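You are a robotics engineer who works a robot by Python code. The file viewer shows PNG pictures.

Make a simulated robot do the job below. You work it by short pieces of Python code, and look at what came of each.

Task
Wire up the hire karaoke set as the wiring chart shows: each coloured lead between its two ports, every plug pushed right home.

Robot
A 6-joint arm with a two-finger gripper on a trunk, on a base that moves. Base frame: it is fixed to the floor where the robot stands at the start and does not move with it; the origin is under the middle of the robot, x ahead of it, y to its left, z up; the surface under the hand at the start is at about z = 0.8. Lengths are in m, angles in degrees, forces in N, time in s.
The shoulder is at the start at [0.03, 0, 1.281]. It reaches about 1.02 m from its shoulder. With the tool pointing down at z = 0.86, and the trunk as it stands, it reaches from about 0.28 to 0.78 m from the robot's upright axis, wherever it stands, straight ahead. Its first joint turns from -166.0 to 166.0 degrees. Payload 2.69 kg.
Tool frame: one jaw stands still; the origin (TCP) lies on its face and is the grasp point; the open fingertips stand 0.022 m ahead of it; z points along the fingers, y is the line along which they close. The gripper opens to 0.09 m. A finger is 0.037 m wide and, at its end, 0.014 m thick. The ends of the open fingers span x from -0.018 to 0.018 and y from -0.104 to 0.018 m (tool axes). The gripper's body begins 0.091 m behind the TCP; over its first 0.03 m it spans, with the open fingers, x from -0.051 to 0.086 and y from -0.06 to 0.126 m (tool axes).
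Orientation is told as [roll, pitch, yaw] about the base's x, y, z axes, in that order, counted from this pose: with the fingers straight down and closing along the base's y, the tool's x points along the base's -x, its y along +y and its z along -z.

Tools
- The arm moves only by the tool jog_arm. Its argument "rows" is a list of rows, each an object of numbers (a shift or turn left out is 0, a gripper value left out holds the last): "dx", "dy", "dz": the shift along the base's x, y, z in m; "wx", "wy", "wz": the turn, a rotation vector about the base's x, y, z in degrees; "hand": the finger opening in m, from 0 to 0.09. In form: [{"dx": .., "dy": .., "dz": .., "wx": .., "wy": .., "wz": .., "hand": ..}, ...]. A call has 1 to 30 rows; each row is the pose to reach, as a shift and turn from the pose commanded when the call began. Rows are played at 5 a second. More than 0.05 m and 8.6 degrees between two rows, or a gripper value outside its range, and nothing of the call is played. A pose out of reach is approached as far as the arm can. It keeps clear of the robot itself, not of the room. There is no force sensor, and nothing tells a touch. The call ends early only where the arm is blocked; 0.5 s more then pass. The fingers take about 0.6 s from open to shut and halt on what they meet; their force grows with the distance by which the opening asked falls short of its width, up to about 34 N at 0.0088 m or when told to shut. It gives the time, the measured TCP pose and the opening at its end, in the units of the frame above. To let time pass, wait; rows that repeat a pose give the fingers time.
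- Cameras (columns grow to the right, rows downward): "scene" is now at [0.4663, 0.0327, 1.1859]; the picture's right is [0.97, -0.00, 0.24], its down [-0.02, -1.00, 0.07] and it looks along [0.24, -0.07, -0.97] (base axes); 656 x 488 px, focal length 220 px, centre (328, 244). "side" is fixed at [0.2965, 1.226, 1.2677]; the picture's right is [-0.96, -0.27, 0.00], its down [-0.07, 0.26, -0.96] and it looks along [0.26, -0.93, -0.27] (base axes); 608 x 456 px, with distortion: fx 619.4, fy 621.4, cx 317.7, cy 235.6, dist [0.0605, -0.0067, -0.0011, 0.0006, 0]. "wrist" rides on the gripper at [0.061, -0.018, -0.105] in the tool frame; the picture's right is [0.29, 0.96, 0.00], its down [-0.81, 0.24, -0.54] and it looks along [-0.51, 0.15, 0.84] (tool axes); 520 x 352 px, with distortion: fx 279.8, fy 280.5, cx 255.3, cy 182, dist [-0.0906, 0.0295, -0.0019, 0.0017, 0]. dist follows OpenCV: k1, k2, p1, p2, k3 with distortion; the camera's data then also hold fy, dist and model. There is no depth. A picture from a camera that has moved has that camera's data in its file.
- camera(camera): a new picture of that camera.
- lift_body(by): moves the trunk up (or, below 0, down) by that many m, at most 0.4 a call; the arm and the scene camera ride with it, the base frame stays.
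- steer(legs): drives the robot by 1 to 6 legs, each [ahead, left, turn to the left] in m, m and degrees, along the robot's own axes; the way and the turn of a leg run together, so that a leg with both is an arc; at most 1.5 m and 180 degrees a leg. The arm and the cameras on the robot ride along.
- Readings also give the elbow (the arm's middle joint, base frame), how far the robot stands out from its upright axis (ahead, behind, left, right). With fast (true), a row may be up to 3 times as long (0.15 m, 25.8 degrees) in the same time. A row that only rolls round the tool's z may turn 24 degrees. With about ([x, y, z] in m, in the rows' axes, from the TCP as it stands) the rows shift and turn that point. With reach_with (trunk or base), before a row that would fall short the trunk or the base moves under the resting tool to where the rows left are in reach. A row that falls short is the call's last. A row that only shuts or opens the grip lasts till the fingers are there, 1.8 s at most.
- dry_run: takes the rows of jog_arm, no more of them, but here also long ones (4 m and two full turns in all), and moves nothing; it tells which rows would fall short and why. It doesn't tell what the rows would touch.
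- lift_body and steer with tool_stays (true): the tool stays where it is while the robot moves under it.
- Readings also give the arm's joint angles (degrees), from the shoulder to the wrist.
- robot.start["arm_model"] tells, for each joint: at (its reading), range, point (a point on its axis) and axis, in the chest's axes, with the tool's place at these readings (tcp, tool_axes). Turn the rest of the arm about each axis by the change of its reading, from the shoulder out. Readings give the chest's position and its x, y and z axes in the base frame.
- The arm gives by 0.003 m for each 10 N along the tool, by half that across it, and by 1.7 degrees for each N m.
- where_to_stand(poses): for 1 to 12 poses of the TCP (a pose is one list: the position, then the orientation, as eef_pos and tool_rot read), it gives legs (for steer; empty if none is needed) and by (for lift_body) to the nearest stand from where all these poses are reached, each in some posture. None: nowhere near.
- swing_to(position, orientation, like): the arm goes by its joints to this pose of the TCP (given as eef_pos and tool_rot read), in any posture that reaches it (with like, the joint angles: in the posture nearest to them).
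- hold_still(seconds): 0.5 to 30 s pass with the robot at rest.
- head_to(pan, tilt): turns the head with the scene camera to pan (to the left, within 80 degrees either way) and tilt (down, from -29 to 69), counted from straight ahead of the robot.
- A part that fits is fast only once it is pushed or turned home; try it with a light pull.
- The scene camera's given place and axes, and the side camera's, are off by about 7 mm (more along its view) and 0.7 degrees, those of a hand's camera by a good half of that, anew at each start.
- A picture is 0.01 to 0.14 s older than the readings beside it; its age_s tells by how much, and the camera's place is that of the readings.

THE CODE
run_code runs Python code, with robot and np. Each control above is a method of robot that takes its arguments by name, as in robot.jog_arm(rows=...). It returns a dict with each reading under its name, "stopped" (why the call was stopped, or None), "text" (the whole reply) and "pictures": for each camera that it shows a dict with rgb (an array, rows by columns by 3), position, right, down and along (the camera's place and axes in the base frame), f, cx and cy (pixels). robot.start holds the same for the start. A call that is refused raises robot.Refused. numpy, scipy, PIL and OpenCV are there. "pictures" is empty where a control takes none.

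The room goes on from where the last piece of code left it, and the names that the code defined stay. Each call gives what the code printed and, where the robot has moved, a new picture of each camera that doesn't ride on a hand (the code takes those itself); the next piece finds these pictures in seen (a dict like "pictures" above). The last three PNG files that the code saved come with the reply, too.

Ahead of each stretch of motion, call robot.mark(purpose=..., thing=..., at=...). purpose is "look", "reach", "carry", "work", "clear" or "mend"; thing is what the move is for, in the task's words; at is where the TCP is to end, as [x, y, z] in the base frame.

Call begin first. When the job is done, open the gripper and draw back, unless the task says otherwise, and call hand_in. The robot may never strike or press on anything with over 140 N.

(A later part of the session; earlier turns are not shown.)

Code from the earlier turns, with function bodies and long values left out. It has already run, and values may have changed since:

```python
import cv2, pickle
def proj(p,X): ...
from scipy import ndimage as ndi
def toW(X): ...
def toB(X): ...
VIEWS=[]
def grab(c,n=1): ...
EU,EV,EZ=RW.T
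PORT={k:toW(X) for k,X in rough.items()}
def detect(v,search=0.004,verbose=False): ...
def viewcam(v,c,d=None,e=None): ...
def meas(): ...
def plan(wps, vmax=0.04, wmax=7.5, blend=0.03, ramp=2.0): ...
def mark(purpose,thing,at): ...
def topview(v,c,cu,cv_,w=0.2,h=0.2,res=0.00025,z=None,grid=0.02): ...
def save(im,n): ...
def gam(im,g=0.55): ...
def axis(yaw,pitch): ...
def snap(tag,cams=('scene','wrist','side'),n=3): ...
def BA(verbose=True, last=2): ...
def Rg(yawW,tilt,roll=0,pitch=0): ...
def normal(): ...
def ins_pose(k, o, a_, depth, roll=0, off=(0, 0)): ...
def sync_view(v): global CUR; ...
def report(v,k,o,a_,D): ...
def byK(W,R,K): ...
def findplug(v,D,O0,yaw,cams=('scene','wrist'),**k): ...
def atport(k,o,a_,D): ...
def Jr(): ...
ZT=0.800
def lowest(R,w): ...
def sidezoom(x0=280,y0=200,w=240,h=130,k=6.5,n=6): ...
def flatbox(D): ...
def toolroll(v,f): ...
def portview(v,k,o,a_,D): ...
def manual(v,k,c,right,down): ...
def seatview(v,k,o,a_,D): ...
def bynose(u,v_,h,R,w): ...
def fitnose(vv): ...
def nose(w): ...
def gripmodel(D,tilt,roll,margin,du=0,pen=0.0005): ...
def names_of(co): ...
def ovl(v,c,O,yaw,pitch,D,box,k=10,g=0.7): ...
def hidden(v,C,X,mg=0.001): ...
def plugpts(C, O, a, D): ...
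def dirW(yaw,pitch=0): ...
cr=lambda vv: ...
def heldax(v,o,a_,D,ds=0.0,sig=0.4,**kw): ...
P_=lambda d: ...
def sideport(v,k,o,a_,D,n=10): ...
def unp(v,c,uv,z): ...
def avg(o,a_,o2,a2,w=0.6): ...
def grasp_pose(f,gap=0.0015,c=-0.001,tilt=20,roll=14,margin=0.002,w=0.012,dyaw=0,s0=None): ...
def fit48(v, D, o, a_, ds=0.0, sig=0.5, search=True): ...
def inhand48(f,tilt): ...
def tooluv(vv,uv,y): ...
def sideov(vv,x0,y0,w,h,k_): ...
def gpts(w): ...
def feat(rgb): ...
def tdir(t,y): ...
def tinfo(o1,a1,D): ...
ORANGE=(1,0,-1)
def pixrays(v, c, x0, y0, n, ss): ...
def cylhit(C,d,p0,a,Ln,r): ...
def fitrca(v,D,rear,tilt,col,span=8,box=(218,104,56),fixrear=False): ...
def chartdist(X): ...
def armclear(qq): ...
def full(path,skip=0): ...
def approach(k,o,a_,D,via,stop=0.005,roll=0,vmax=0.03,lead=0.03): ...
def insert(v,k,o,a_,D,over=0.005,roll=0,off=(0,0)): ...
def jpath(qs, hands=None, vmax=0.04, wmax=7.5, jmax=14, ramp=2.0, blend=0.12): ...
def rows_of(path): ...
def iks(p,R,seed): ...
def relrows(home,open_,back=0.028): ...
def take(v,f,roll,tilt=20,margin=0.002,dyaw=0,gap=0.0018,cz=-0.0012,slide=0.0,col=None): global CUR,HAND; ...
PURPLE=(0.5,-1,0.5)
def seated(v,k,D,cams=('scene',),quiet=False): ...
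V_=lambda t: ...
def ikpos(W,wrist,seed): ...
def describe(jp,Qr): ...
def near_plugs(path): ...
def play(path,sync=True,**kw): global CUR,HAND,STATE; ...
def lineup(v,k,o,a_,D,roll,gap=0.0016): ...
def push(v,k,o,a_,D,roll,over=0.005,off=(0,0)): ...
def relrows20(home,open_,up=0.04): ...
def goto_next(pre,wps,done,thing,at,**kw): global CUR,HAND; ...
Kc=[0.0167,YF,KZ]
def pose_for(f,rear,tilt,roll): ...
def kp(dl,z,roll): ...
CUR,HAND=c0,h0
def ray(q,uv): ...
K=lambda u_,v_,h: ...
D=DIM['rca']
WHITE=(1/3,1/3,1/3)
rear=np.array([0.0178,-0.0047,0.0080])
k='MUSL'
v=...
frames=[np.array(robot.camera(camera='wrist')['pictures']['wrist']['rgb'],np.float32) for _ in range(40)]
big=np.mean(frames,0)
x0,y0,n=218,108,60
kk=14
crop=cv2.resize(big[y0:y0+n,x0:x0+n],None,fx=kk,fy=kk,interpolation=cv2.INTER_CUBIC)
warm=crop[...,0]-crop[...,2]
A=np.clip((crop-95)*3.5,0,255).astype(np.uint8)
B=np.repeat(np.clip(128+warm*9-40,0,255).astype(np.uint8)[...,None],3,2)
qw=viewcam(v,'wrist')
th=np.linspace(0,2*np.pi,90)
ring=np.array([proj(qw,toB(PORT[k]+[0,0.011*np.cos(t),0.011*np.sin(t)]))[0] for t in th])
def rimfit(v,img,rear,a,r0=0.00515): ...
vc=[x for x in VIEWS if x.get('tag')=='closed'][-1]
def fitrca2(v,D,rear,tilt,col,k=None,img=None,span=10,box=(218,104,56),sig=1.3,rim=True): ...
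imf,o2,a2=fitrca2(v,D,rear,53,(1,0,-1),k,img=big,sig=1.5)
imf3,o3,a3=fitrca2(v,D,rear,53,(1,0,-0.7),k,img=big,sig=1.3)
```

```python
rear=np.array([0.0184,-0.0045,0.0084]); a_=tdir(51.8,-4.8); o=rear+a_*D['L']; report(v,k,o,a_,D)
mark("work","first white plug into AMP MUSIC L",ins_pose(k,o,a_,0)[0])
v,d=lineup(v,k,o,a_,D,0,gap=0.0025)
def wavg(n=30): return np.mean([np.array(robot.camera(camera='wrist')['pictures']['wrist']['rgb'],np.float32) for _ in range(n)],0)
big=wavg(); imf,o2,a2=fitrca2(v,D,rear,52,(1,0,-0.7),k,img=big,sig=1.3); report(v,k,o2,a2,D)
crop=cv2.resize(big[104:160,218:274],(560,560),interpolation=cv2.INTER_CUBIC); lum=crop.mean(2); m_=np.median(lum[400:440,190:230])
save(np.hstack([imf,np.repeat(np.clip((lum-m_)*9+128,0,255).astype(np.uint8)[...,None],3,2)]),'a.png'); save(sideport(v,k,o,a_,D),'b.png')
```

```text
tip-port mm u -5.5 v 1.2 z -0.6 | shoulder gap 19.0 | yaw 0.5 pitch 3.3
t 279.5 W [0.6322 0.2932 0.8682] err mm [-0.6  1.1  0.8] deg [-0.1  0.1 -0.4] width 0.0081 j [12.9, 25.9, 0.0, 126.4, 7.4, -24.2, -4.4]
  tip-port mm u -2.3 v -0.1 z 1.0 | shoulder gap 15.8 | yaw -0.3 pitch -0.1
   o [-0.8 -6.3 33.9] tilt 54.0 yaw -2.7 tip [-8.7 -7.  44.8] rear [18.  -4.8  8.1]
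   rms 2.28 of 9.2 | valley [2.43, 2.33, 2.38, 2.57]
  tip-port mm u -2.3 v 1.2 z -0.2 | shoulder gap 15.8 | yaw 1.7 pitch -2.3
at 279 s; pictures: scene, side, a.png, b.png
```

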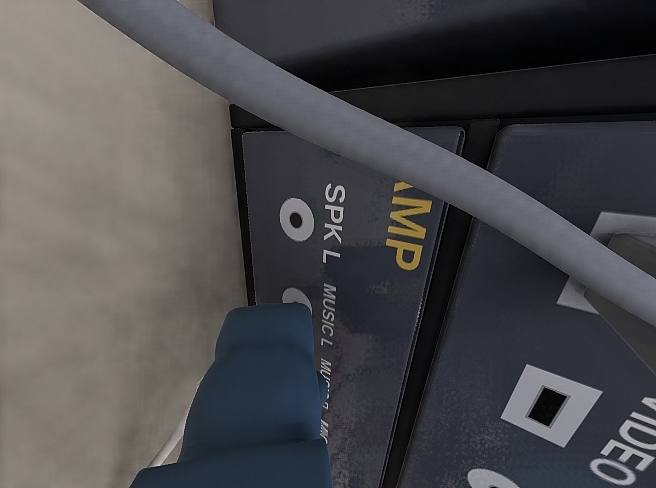

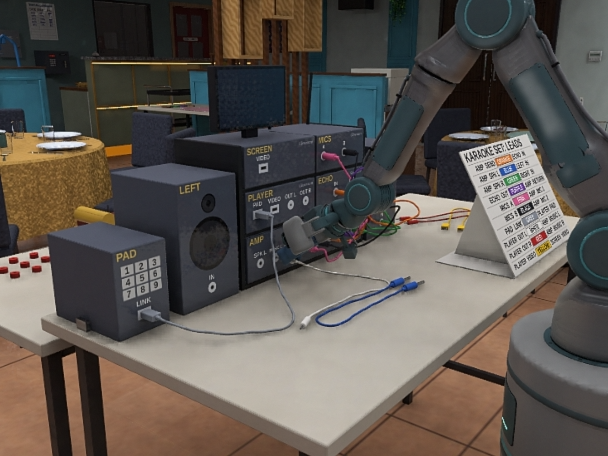

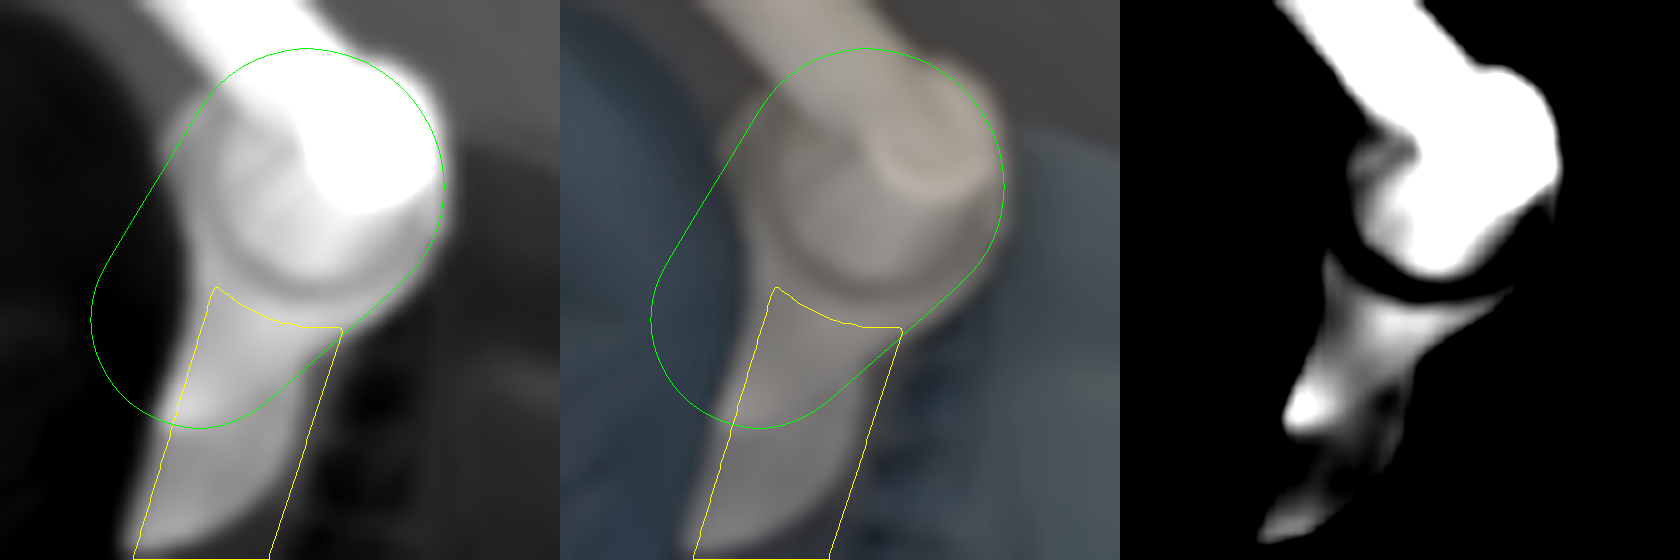

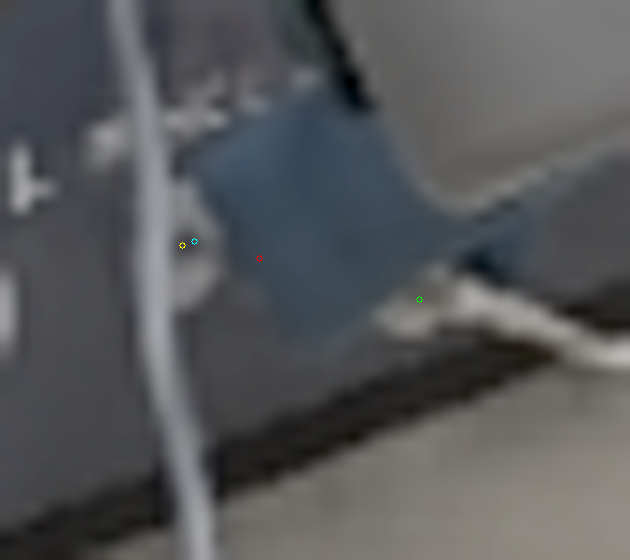

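```python
o,a_=avg(o,a_,o2,a2,0.65); report(v,k,o,a_,D)
v,d,HOME=push(v,k,o,a_,D,0)
big=wavg(); imf,o2,a2=fitrca2(v,D,o-a_*D['L'],53,(1,0,-0.7),k,img=big,sig=1.3); report(v,k,o2,a2,D)
save(imf,'a.png'); save(sideport(v,k,o,a_,D),'b.png')
```

```text
tip-port mm u -2.3 v 0.7 z 0.2 | shoulder gap 15.8 | yaw 1.0 pitch -1.5
t 281.1 W [0.6503 0.2908 0.8666] err mm [-3.1 -1.5 -0.5] deg [-0.1  0.3  0.1] width 0.0 j [13.0, 28.0, 0.0, 123.9, 8.9, -25.1, -5.3]
  tip-port mm u 14.8 v -0.9 z -1.3 | shoulder gap -1.3 | yaw 0.1 pitch -0.3
   o [ -4.9 -12.9  28.7] tilt 41.1 yaw -14.9 tip [-14.7 -16.3  37.3] rear [18.4 -4.6  8.4]
numpy/_core/_methods.py:222: RuntimeWarning: Degrees of freedom <= 0 for slice
  ret = _var(a, axis=axis, dtype=dtype, out=out, ddof=ddof,
numpy/_core/_methods.py:180: RuntimeWarning: invalid value encountered in divide
  arrmean = um.true_divide(arrmean, div, out=arrmean,
numpy/_core/_methods.py:214: RuntimeWarning: invalid value encountered in divide
  ret = ret.dtype.type(ret / rcount)
   rms 31622.78 of nan | valley [31622.78, 31622.78, 31622.78, 31622.78]
Traceback (most recent call last):
  File "code163", line 3, in <module>
    big=wavg(); imf,o2,a2=fitrca2(v,D,o-a_*D['L'],53,(1,0,-0.7),k,img=big,sig=1.3); report(v,k,o2,a2,D)
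                          ~~~~~~~^^^^^^^^^^^^^^^^^^^^^^^^^^^^^^^^^^^^^^^^^^^^^^^^^
  File "code161", line 22, in fitrca2
    In=cv2.resize(I,(560,560),interpolation=cv2.INTER_CUBIC); lo,hi=np.percentile(I[valid],[1,99]); im=np.ascontiguousarray(np.repeat(np.clip((In-lo)/(hi-lo)*170+40,0,255).astype(np.uint8)[...,None],3,2))
                                                                    ~~~~~~~~~~~~~^^^^^^^^^^^^^^^^^
IndexError: index -1 is out of bounds for axis 0 with size 0
at 281 s; pictures: scene, side
```

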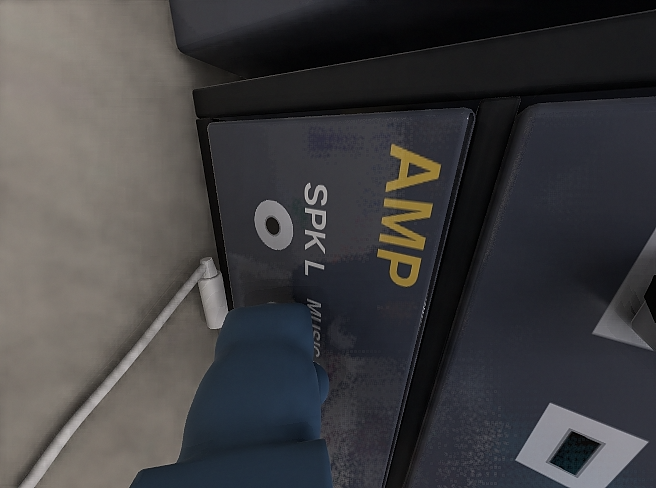

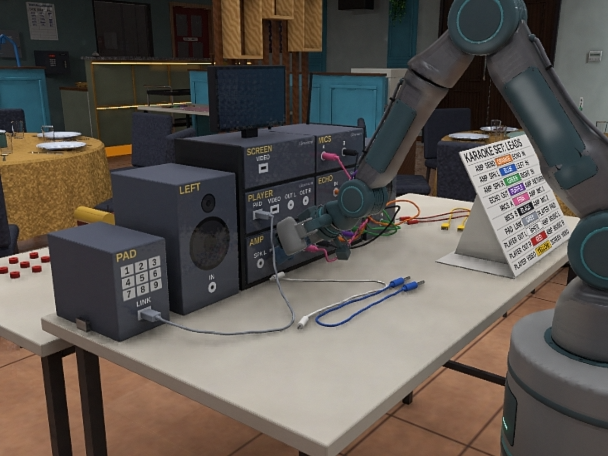

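```python
v=snap('drop',n=8); detect(v,0.003); BA(False)
save(topview(v,'scene',0.62,0.30,0.2,0.14,0.0002,z=ZT+0.006,grid=0.01),'a.png'); save(v['pics']['wrist']['rgb'],'b.png'); save(sidezoom(230,220,200,125,7,n=8),'c.png')
```

```text
at 281 s; pictures: a.png, b.png, c.png
```

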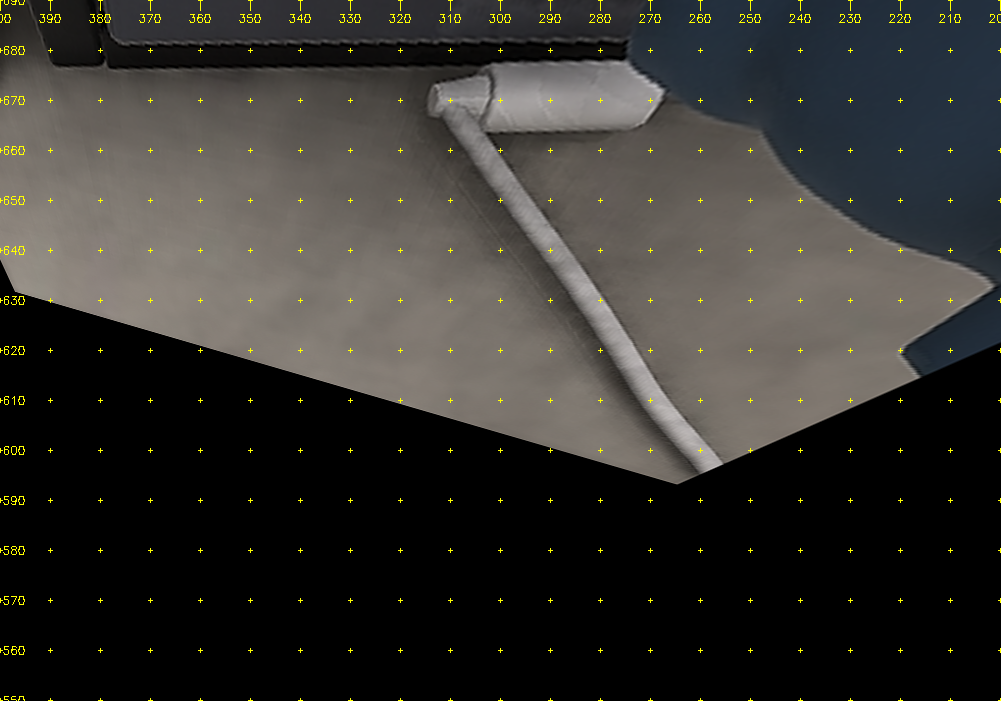

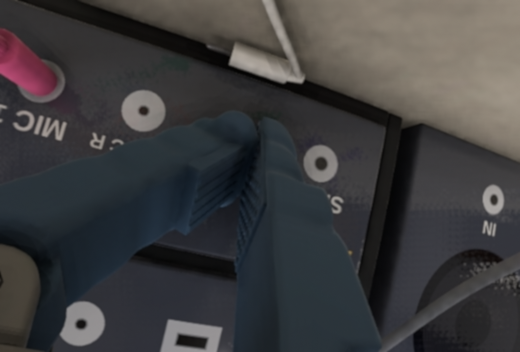

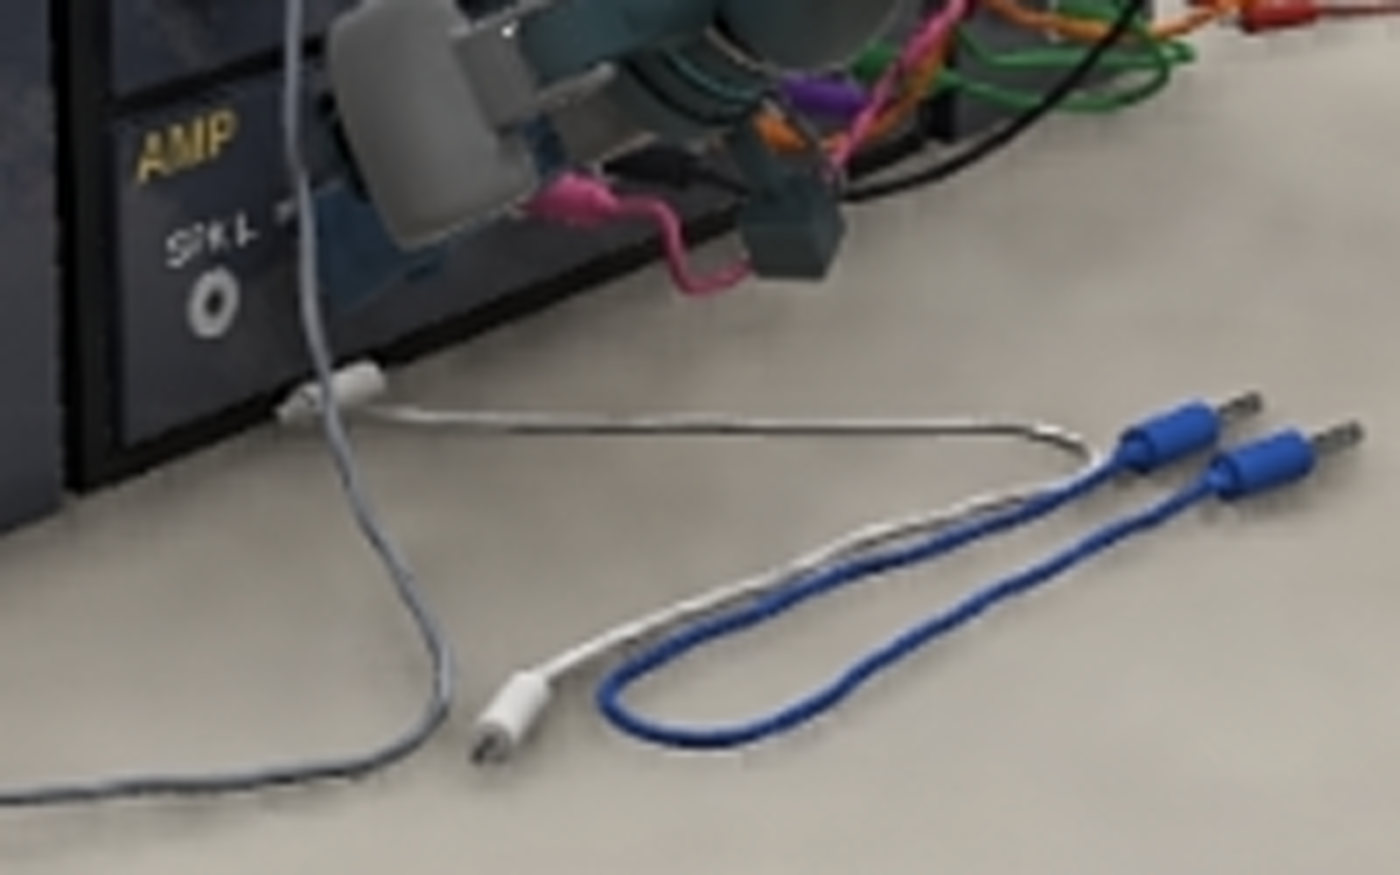

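```python
sync_view(v); CUR=list(meas())
Rk=Rg(0,54,5); print(np.array(lowest(Rk,0.0))*1e3)
K=lambda u_,v_,h:(byK([u_,v_,ZT+h],Rk,Kc),Rk,0.0)
print('K now',toW(CUR[0]+CUR[1]@np.array(Kc)))
path=[K(0.650,0.289,0.042),K(0.640,0.278,0.033),K(0.636,0.265,0.019),K(0.636,0.262,0.007),K(0.636,0.263,0.002),K(0.633,0.268,0.001),K(0.625,0.280,0.001),K(0.613,0.294,0.001),K(0.598,0.307,0.001),K(0.580,0.317,0.001),K(0.562,0.324,0.001),K(0.547,0.328,0.001),K(0.541,0.329,0.001),K(0.543,0.327,0.008),K(0.550,0.324,0.022),K(0.556,0.322,0.034),K(0.556,0.322,0.034)]
for i in(-3,-2,-1): path[i]=(path[i][0],Rk,0.026)
ok=full(path,1); near_plugs(path); print('lowest',min(toW(gpts(h)@R.T+p)[:,2].min() for p,R,h in path))
if ok:
    mark("mend","first white plug, to draw it away from the amp",path[12][0])
    play(path); v=snap('raked'); detect(v,0.003); BA(False)
    save(topview(v,'scene',0.60,0.32,0.2,0.16,0.0002,z=ZT+0.006,grid=0.01),'a.png'); save(v['pics']['wrist']['rgb'],'b.png'); save(sidezoom(230,220,200,125,7,n=8),'c.png')
```

```text
[-26.2715 -21.8955]
K now [0.6577 0.2921 0.84  ]
OK rows 17 err 0.0000 min [  4.  22. 124.   2. -43.  -5.] max [ 17.  32. 142.  17. -25.   5.] step [2. 2. 3. 3. 3. 7.]
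  clear of panel, chart (mm) [ 17 219] at rows [0 2] of 16
  arm clear of chart, cabinets [219 165] at [4 0]
  plugs {'PPAD': 21, 'MIC1': 36}
lowest 0.8007756496164109
t 284.9 W [0.5503 0.3205 0.861 ] err mm [2.3 1.6 0.7] deg [-0.2 -0.2 -0.2] width 0.026 j [5.3, 21.9, 0.0, 140.1, 17.8, -37.0, -0.8]
at 285 s; pictures: scene, side, a.png, b.png, c.png
```

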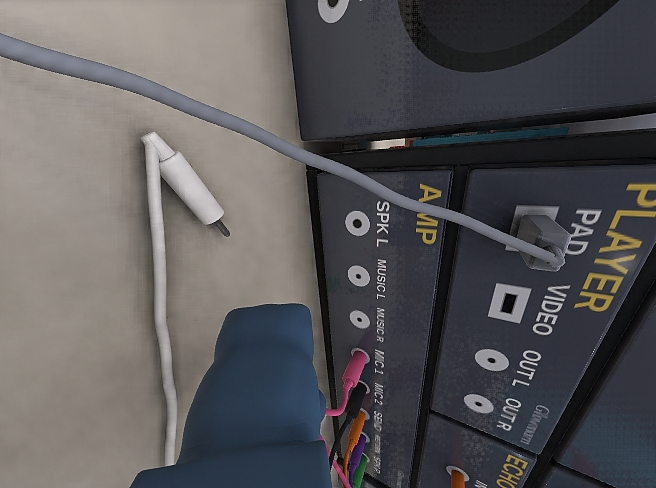

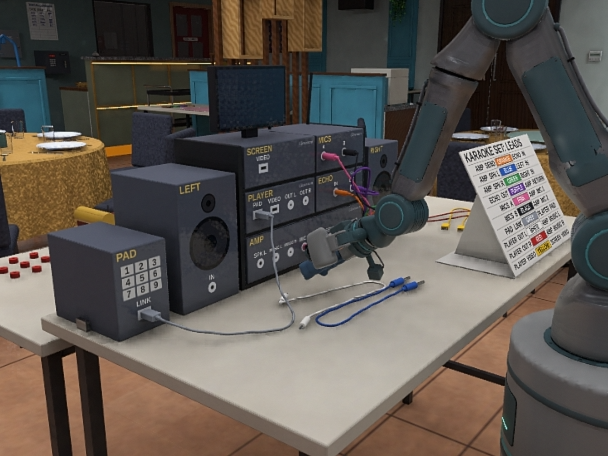

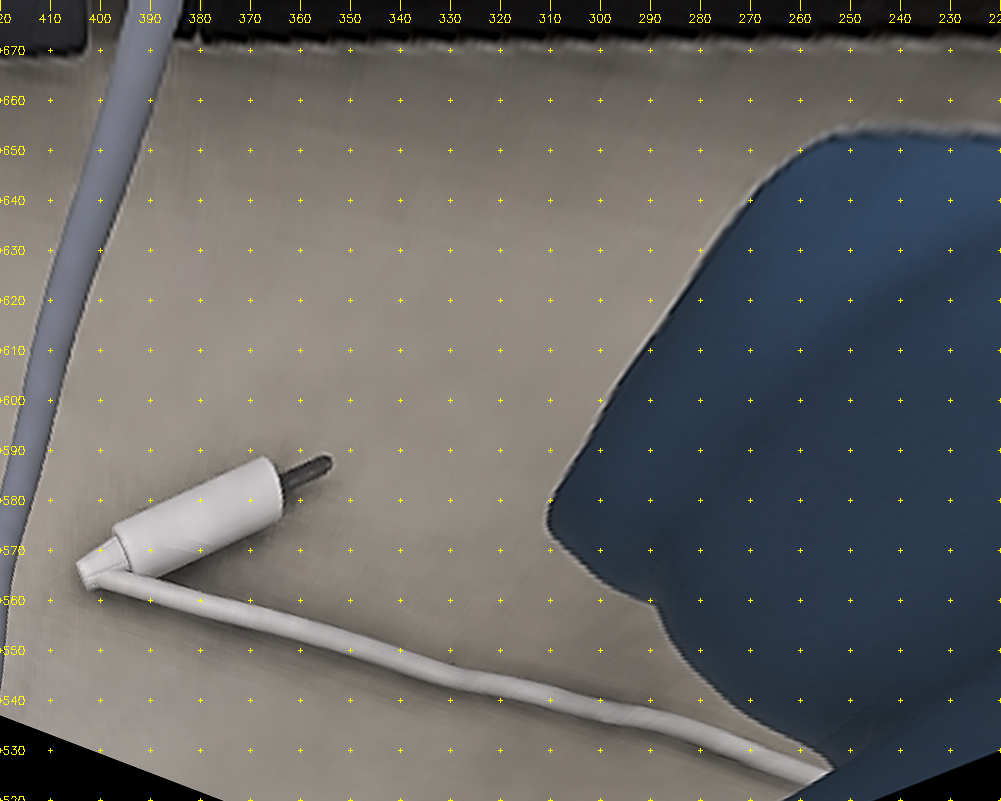

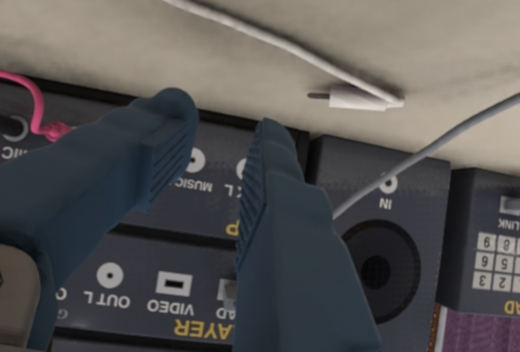

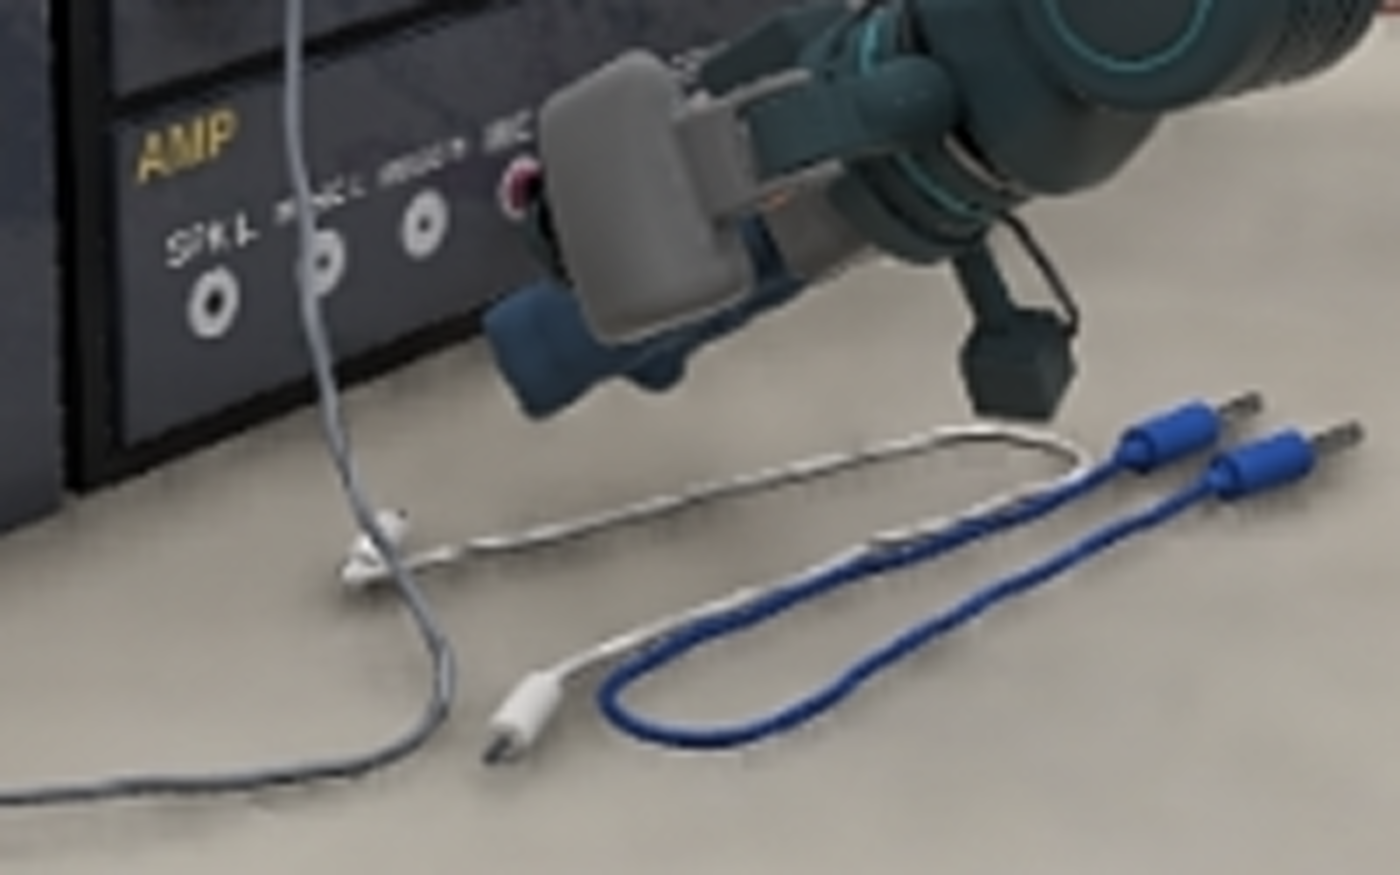

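```python
sync_view(v); CUR=list(meas())
K=lambda u_,v_,h,hd=0:(byK([u_,v_,ZT+h],Rg(hd,54,3),Kc),Rg(hd,54,3),0.026)
path=[K(0.561,0.334,0.028),K(0.565,0.348,0.016),K(0.566,0.352,0.006),K(0.567,0.354,0.0025),K(0.573,0.359,0.002),K(0.582,0.3635,0.002,1),K(0.590,0.370,0.002,2),K(0.596,0.380,0.002,4),K(0.599,0.390,0.002,6),K(0.5995,0.396,0.002,7),K(0.598,0.395,0.008,7),K(0.592,0.399,0.021,7),K(0.584,0.407,0.027,7),K(0.584,0.407,0.027,7)]
ok=full(path); near_plugs(path)
if ok:
    mark("mend","first white plug, to turn it away from its cable",path[9][0])
    play(path); v=snap('turned'); detect(v,0.003); BA(False)
    save(topview(v,'scene',0.58,0.40,0.2,0.16,0.0002,z=ZT+0.006,grid=0.01),'a.png'); save(v['pics']['wrist']['rgb'],'b.png'); save(sidezoom(200,220,200,135,7,n=8),'c.png')
```

```text
OK rows 14 err 0.0000 min [ -2.  22. 130.  18. -40.  -6.] max [  5.  31. 140.  25. -33.  -1.] step [2. 2. 2. 4. 1. 4.]
  clear of panel, chart (mm) [ 56 295] at rows [9 0] of 14
  arm clear of chart, cabinets [283 221] at [ 0 10]
  plugs {}
t 288.5 W [0.577  0.4023 0.8524] err mm [ 0.7 -1.6 -1. ] deg [0.4 0.1 0.3] width 0.026 j [-2.1, 26.5, 0.0, 132.1, 20.7, -33.6, -4.9]
at 289 s; pictures: scene, side, a.png, b.png, c.png
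```

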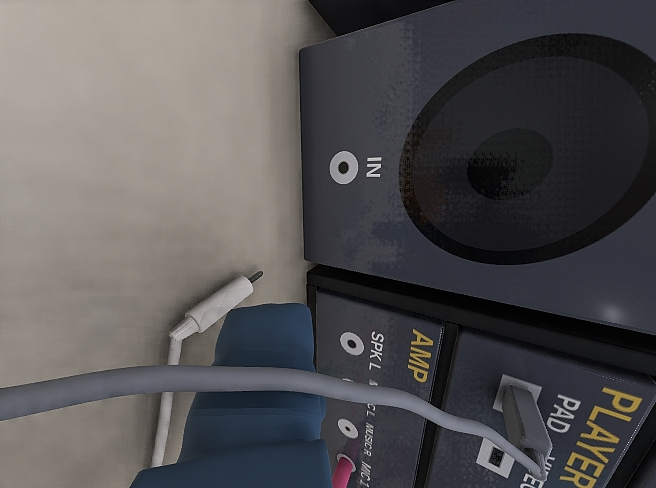

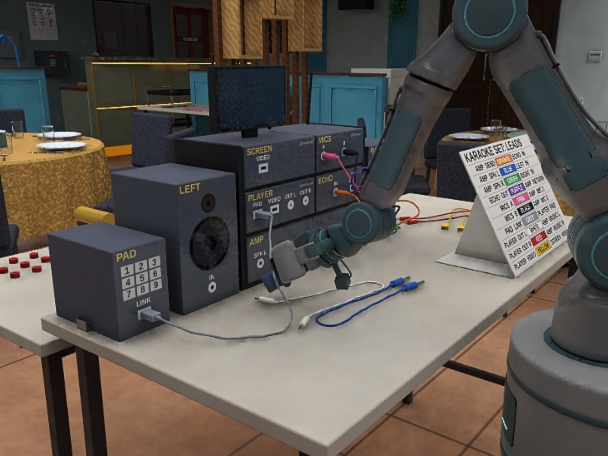

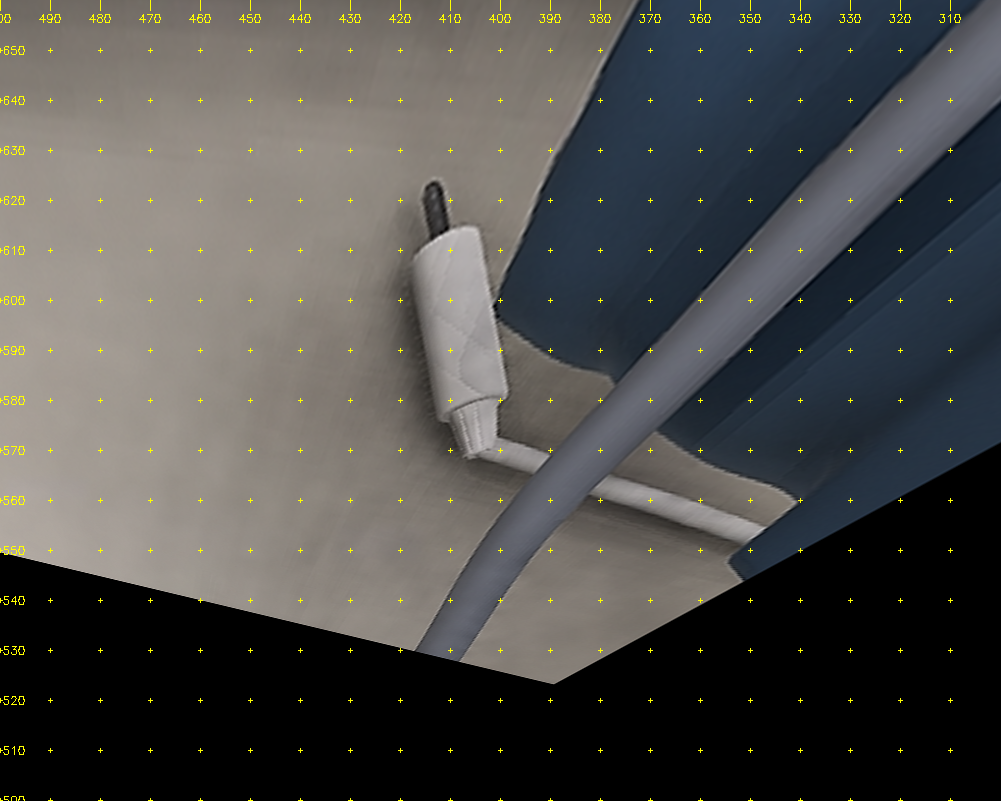

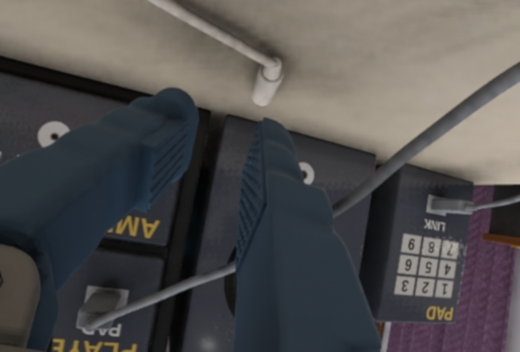

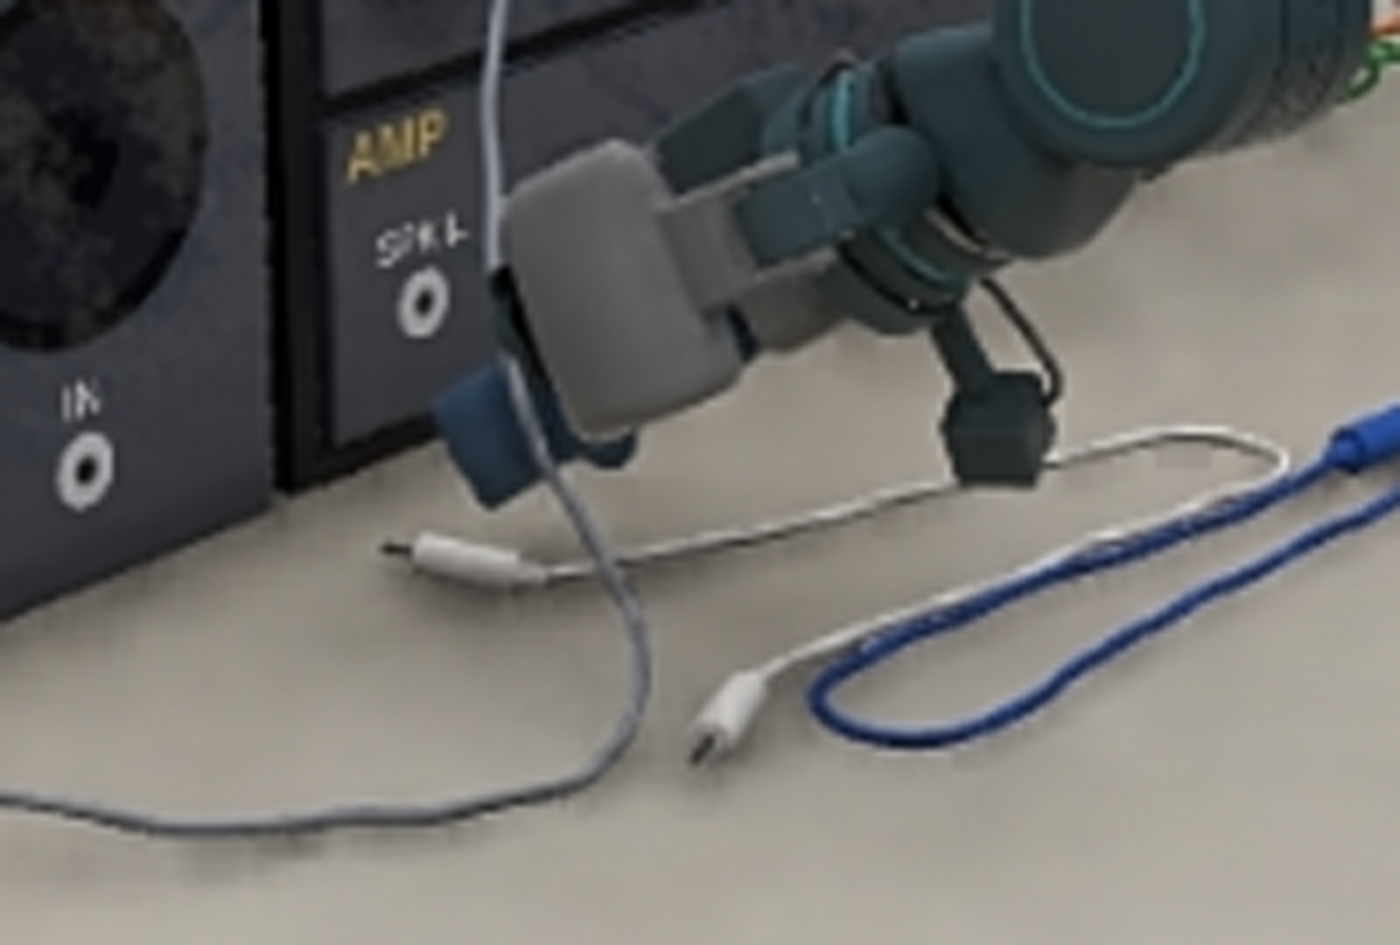

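```python
f=findplug(v,D,[0.611,0.411],11,lat=0.003,ax=0.003,dyaw=6); im0=f['im']
mark("mend","first white plug, to grip it again",grasp_pose(f,tilt=56,roll=7.5,margin=0.0010,dyaw=-4)[0])
v,_,o,a_=take(v,f,7.5,tilt=56,margin=0.0010,dyaw=-4,col=WHITE); CUR=list(meas())
rear=(toB(f['O'])-axis(f['yaw'],0)*D['L']-v['pos'])@v['R']; rear[1]=-0.0046
big=wavg(); rear=rimfit(v,big,rear,tdir(55,-4),0.0048)[0]; print((rear*1e3).round(1))
save(np.hstack([im0,gam(cv2.resize(big[104:160,218:274],(560,560),interpolation=cv2.INTER_CUBIC).clip(0,255).astype(np.uint8),0.9)]),'a.png')
```

```text
plug [609.69 411.47 806.    10.67   0.59   0.  ] sd [0.1  0.05 0.08 0.18 0.2  0.01] n [45, 45] inl 69 / 90
  clear of panel, chart (mm) [ 67 345] at rows [1 0] of 3
t 289.5 W [0.5809 0.4114 0.8304] err mm [-0.1  0.7  0.5] deg [-0.2 -0.2 -0. ] width 0.0179 j [-2.2, 31.2, 0.0, 131.8, 16.1, -40.1, 3.2]
t 291.3 W [0.5822 0.4085 0.8256] err mm [ 1.1 -1.4  1. ] deg [-0.2  0.1 -0.2] width 0.0089 j [-2.1, 31.9, 0.0, 131.6, 16.0, -40.3, 3.4]
  rear by the earlier look [18.1 -5.7  6.8]
   o [-0.6 -5.7 32.8] tilt 55.5 yaw -1.7 tip [-8.2 -6.1 43.9] rear [17.5 -4.7  6.4]
   rms 16.1 of 37.7
[17.5 -4.8  6.4]
at 291 s; pictures: scene, side, a.png
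```

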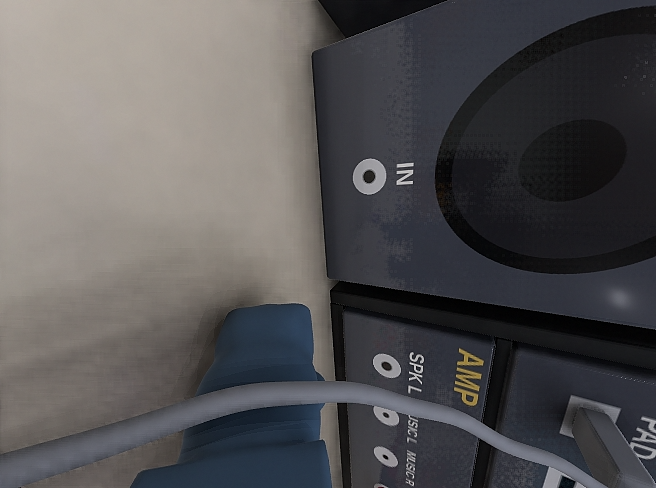

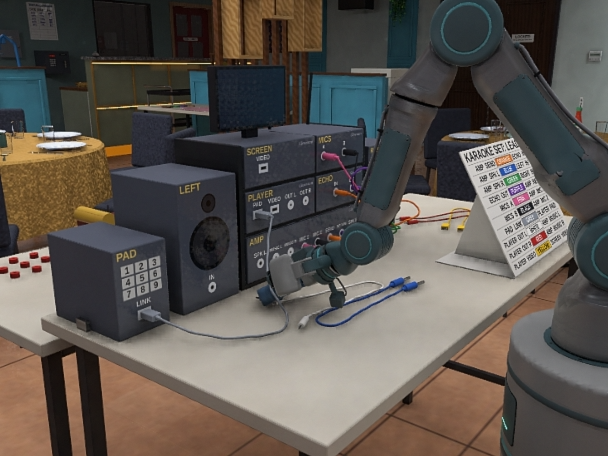

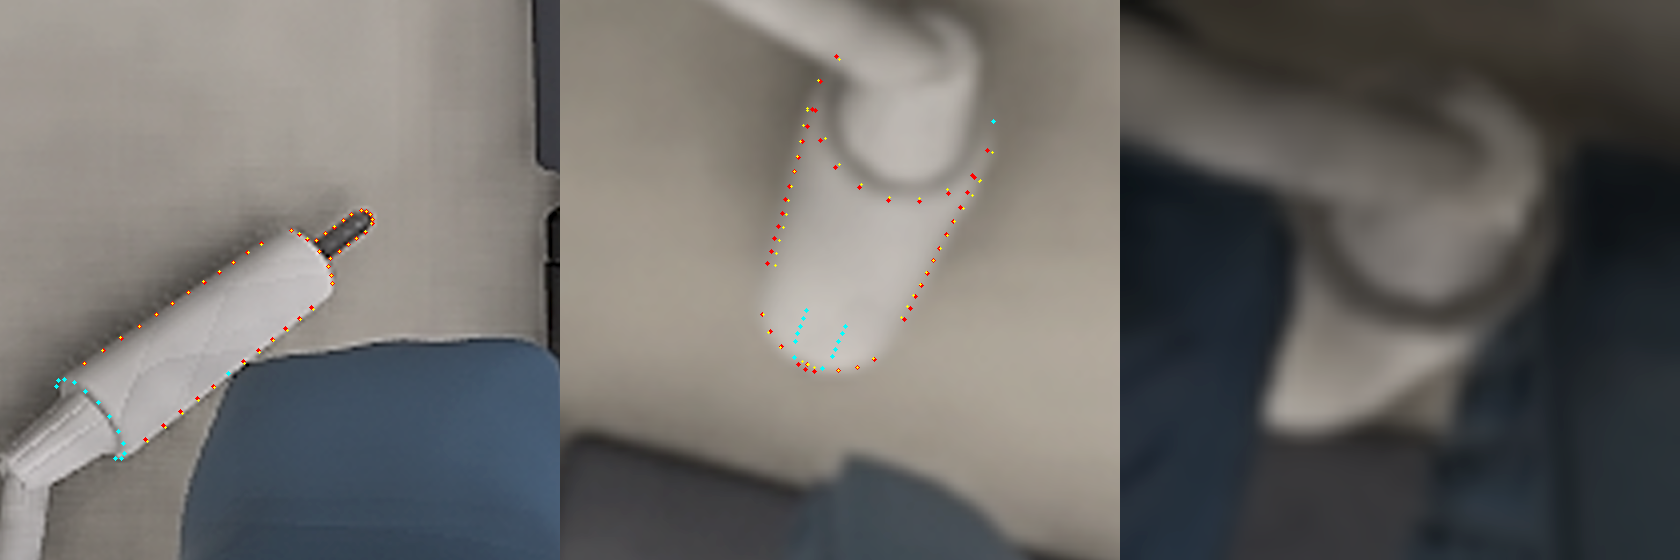

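```python
a_=tdir(56,-3); o=rear+a_*D['L']; k='MUSL'
pp,pR=ins_pose(k,o,a_,0.040,0,(0.017,0.0))
path=plan([(CUR[0]+EZ*0.022-EV*0.008,CUR[1]),(pp+EV*0.03-EU*0.018,pR),(pp,pR)],vmax=0.025,blend=0.015); path+=[path[-1]]; ok=full(path); near_plugs(path)
if ok:
    mark("carry","first white plug to AMP MUSIC L",ins_pose(k,o,a_,D['l']+0.003)[0])
    play(path); v=atport(k,o,a_,D); big=wavg()
    imf,o2,a2=fitrca2(v,D,rear,55,WHITE,None,img=big,sig=0.9); imf3,o3,a3=fitrca2(v,D,rear,55,(1,0,-0.7),None,img=big,sig=1.2)
    save(np.vstack([imf,imf3]),'a.png')
```

```text
OK rows 8 err 0.0000 min [ -2.  26. 131.  14. -40.  -8.] max [  9.  32. 133.  19. -34.   3.] step [3. 2. 1. 3. 2. 4.]
  clear of panel, chart (mm) [ 40 270] at rows [6 6] of 8
  arm clear of chart, cabinets [266 211] at [7 7]
  plugs {}
t 293.3 W [0.6088 0.3095 0.8639] err mm [ 0.2  0.4 -1.9] deg [0.4 0.1 0.5] width 0.0089 j [9.4, 25.9, 0.0, 131.9, 12.4, -34.3, -5.1]
  rings [('scene', 'SPKL'), ('scene', 'MUSL'), ('scene', 'PVID'), ('scene', 'OUTL'), ('wrist', 'MUSR'), ('wrist', 'PVID'), ('wrist', 'LIN')]
  tip-port mm u -26.6 v 17.1 z -1.5 | shoulder gap 40.1 | yaw 0.3 pitch 0.0
   o [-0.6 -6.7 32.7] tilt 55.2 yaw -3.0 tip [-8.3 -7.4 43.8] rear [17.6 -5.   6.4]
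   rms 5.74 of 24.1 | valley [8.86, 7.21, 8.01, 11.83]
   o [-0.6 -6.5 32.7] tilt 55.2 yaw -2.7 tip [-8.3 -7.2 43.8] rear [17.6 -5.   6.4]
   rms 3.05 of 11.6 | valley [4.38, 3.65, 3.77, 5.36]
at 293 s; pictures: scene, side, a.png
```

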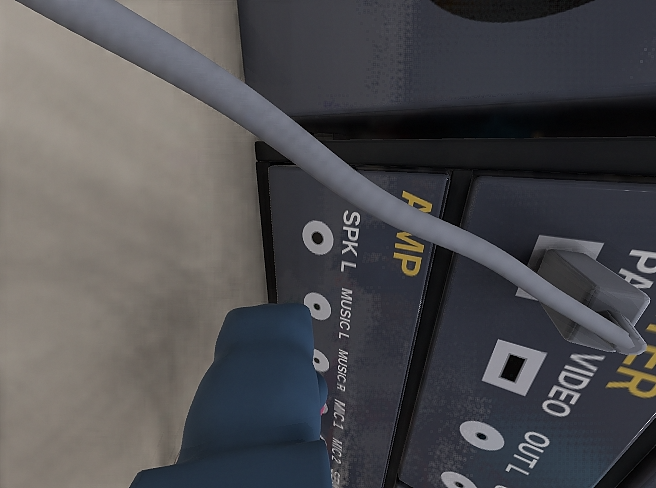

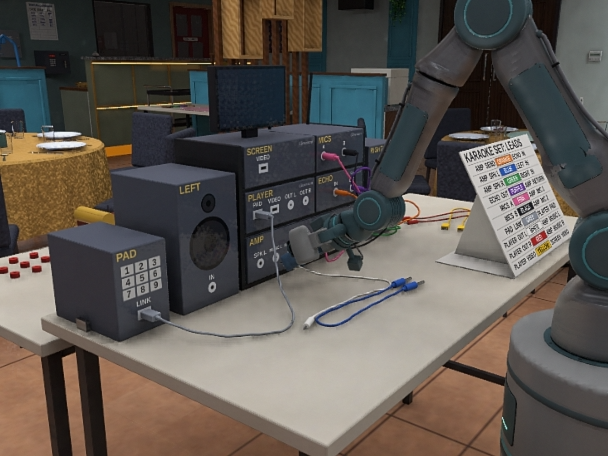

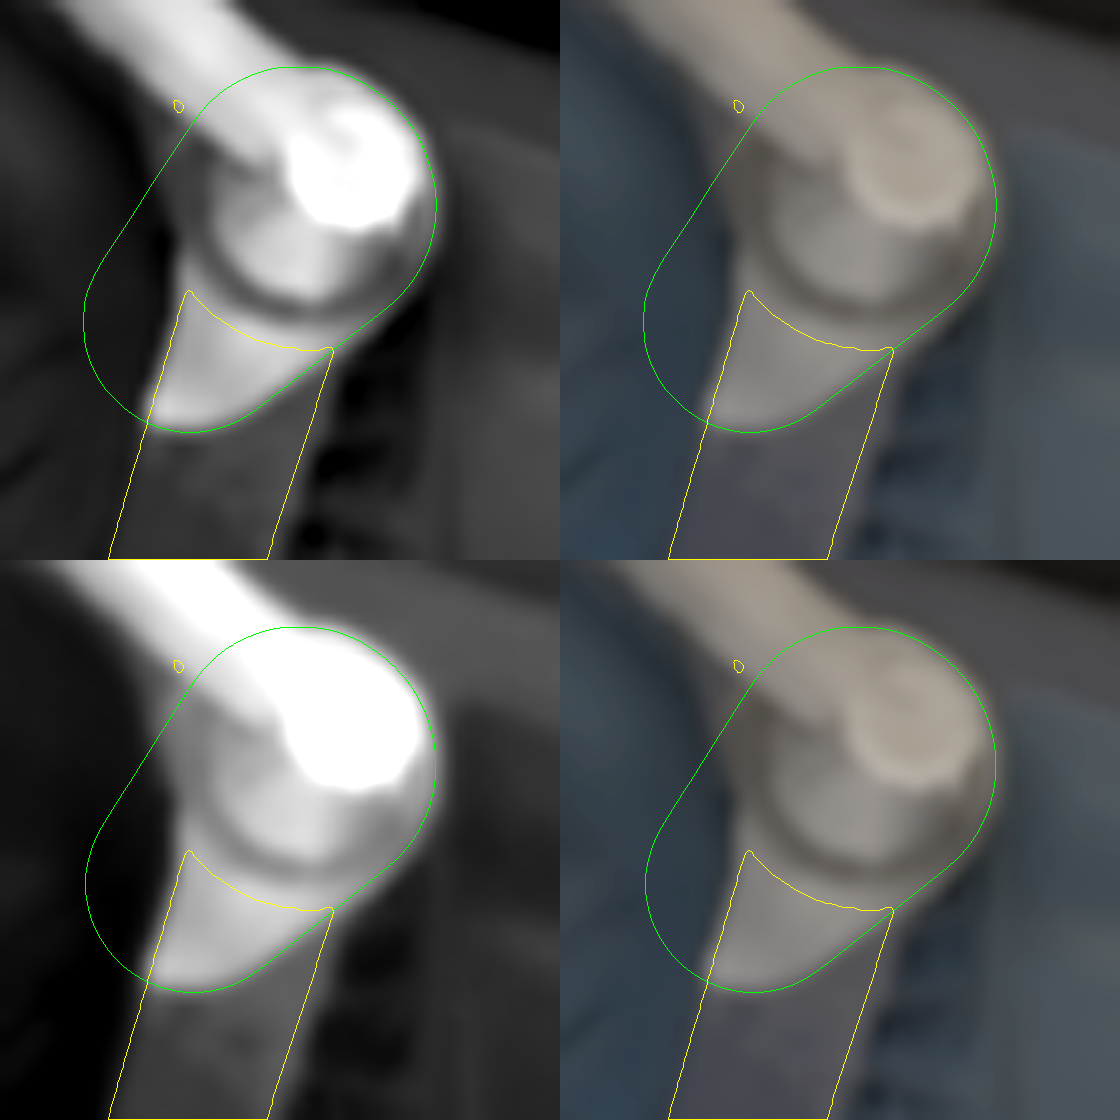

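```python
o,a_=avg(o2,a2,o3,a3,0.4); sync_view(v)
def near(v,k,o,a_,D,gaps,roll=0,off=(0,0),tag='lu'):
    sync_view(v); R=ins_pose(k,o,a_,0,roll)[1]; P_=lambda g_,of=(0,0):ins_pose(k,o,a_,D['l']+g_,roll,np.add(off,of))[0]
    play([(P_(*g_) if isinstance(g_,tuple) else P_(g_),R,HAND) for g_ in gaps],sync=False)
    v=snap(tag+k); detect(v,0.002); v['obs']={kk:oo for kk,oo in v['obs'].items() if kk[1]!=k}; BA(False); return v,report(v,k,o,a_,D)
v,d=near(v,k,o,a_,D,[(0.021,(0.009,0)),(0.014,(0.002,0)),0.008,0.004,0.0022,0.002])
big=wavg(); print((rimfit(v,big,o-a_*D['L'],a_,0.0048)[0]*1e3).round(1))
```

```text
t 294.7 W [0.6329 0.2941 0.8649] err mm [-0.6  1.7 -1. ] deg [-0.2 -0.2 -0.2] width 0.0089 j [11.8, 27.3, 0.0, 127.9, 11.0, -31.0, -5.7]
  tip-port mm u -1.9 v 1.4 z -0.1 | shoulder gap 15.4 | yaw -0.2 pitch 0.2
[17.4 -4.7  6.3]
at 295 s; pictures: scene, side
```

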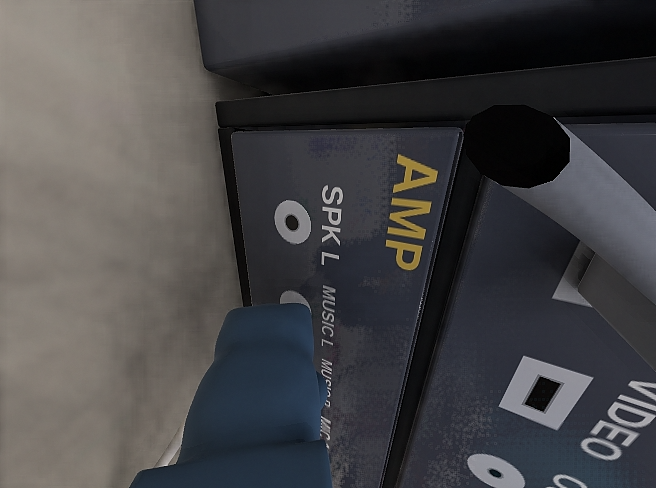

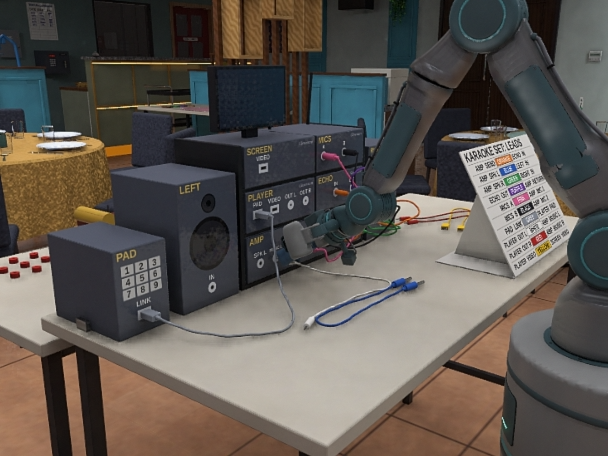

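```python
mark("work","first white plug into AMP MUSIC L",ins_pose(k,o,a_,0)[0])
v,d=near(v,k,o,a_,D,[0.0012,0.0003])
big=wavg(10); print((rimfit(v,big,o-a_*D['L'],a_,0.0048)[0]*1e3).round(1))
if max(abs(d[1]),abs(d[2]))<0.7:
    v,d=near(v,k,o,a_,D,[-0.001,-0.0025])
    big=wavg(10); print((rimfit(v,big,o-a_*D['L'],a_,0.0048)[0]*1e3).round(1))
save(gam(cv2.resize(big[104:160,218:274],(560,560),interpolation=cv2.INTER_CUBIC).clip(0,255).astype(np.uint8),0.9),'a.png')
```

```text
t 295.5 W [0.6346 0.292  0.8654] err mm [-0.6 -0.4 -0.5] deg [-0.1  0.4 -0.3] width 0.0089 j [12.1, 27.2, 0.0, 127.4, 10.7, -29.9, -5.7]
  tip-port mm u -0.6 v -0.5 z -0.3 | shoulder gap 14.1 | yaw -0.2 pitch -0.4
[17.5 -4.5  6.4]
t 296.2 W [0.6373 0.292  0.8661] err mm [-0.7 -0.5  0.2] deg [-0.1 -0.1  0.3] width 0.0089 j [12.4, 27.4, 0.0, 127.3, 9.2, -30.3, -4.8]
  tip-port mm u 2.0 v -0.2 z 0.3 | shoulder gap 11.5 | yaw 0.3 pitch 0.1
[17.7 -4.8  6.5]
at 296 s; pictures: scene, side, a.png
```

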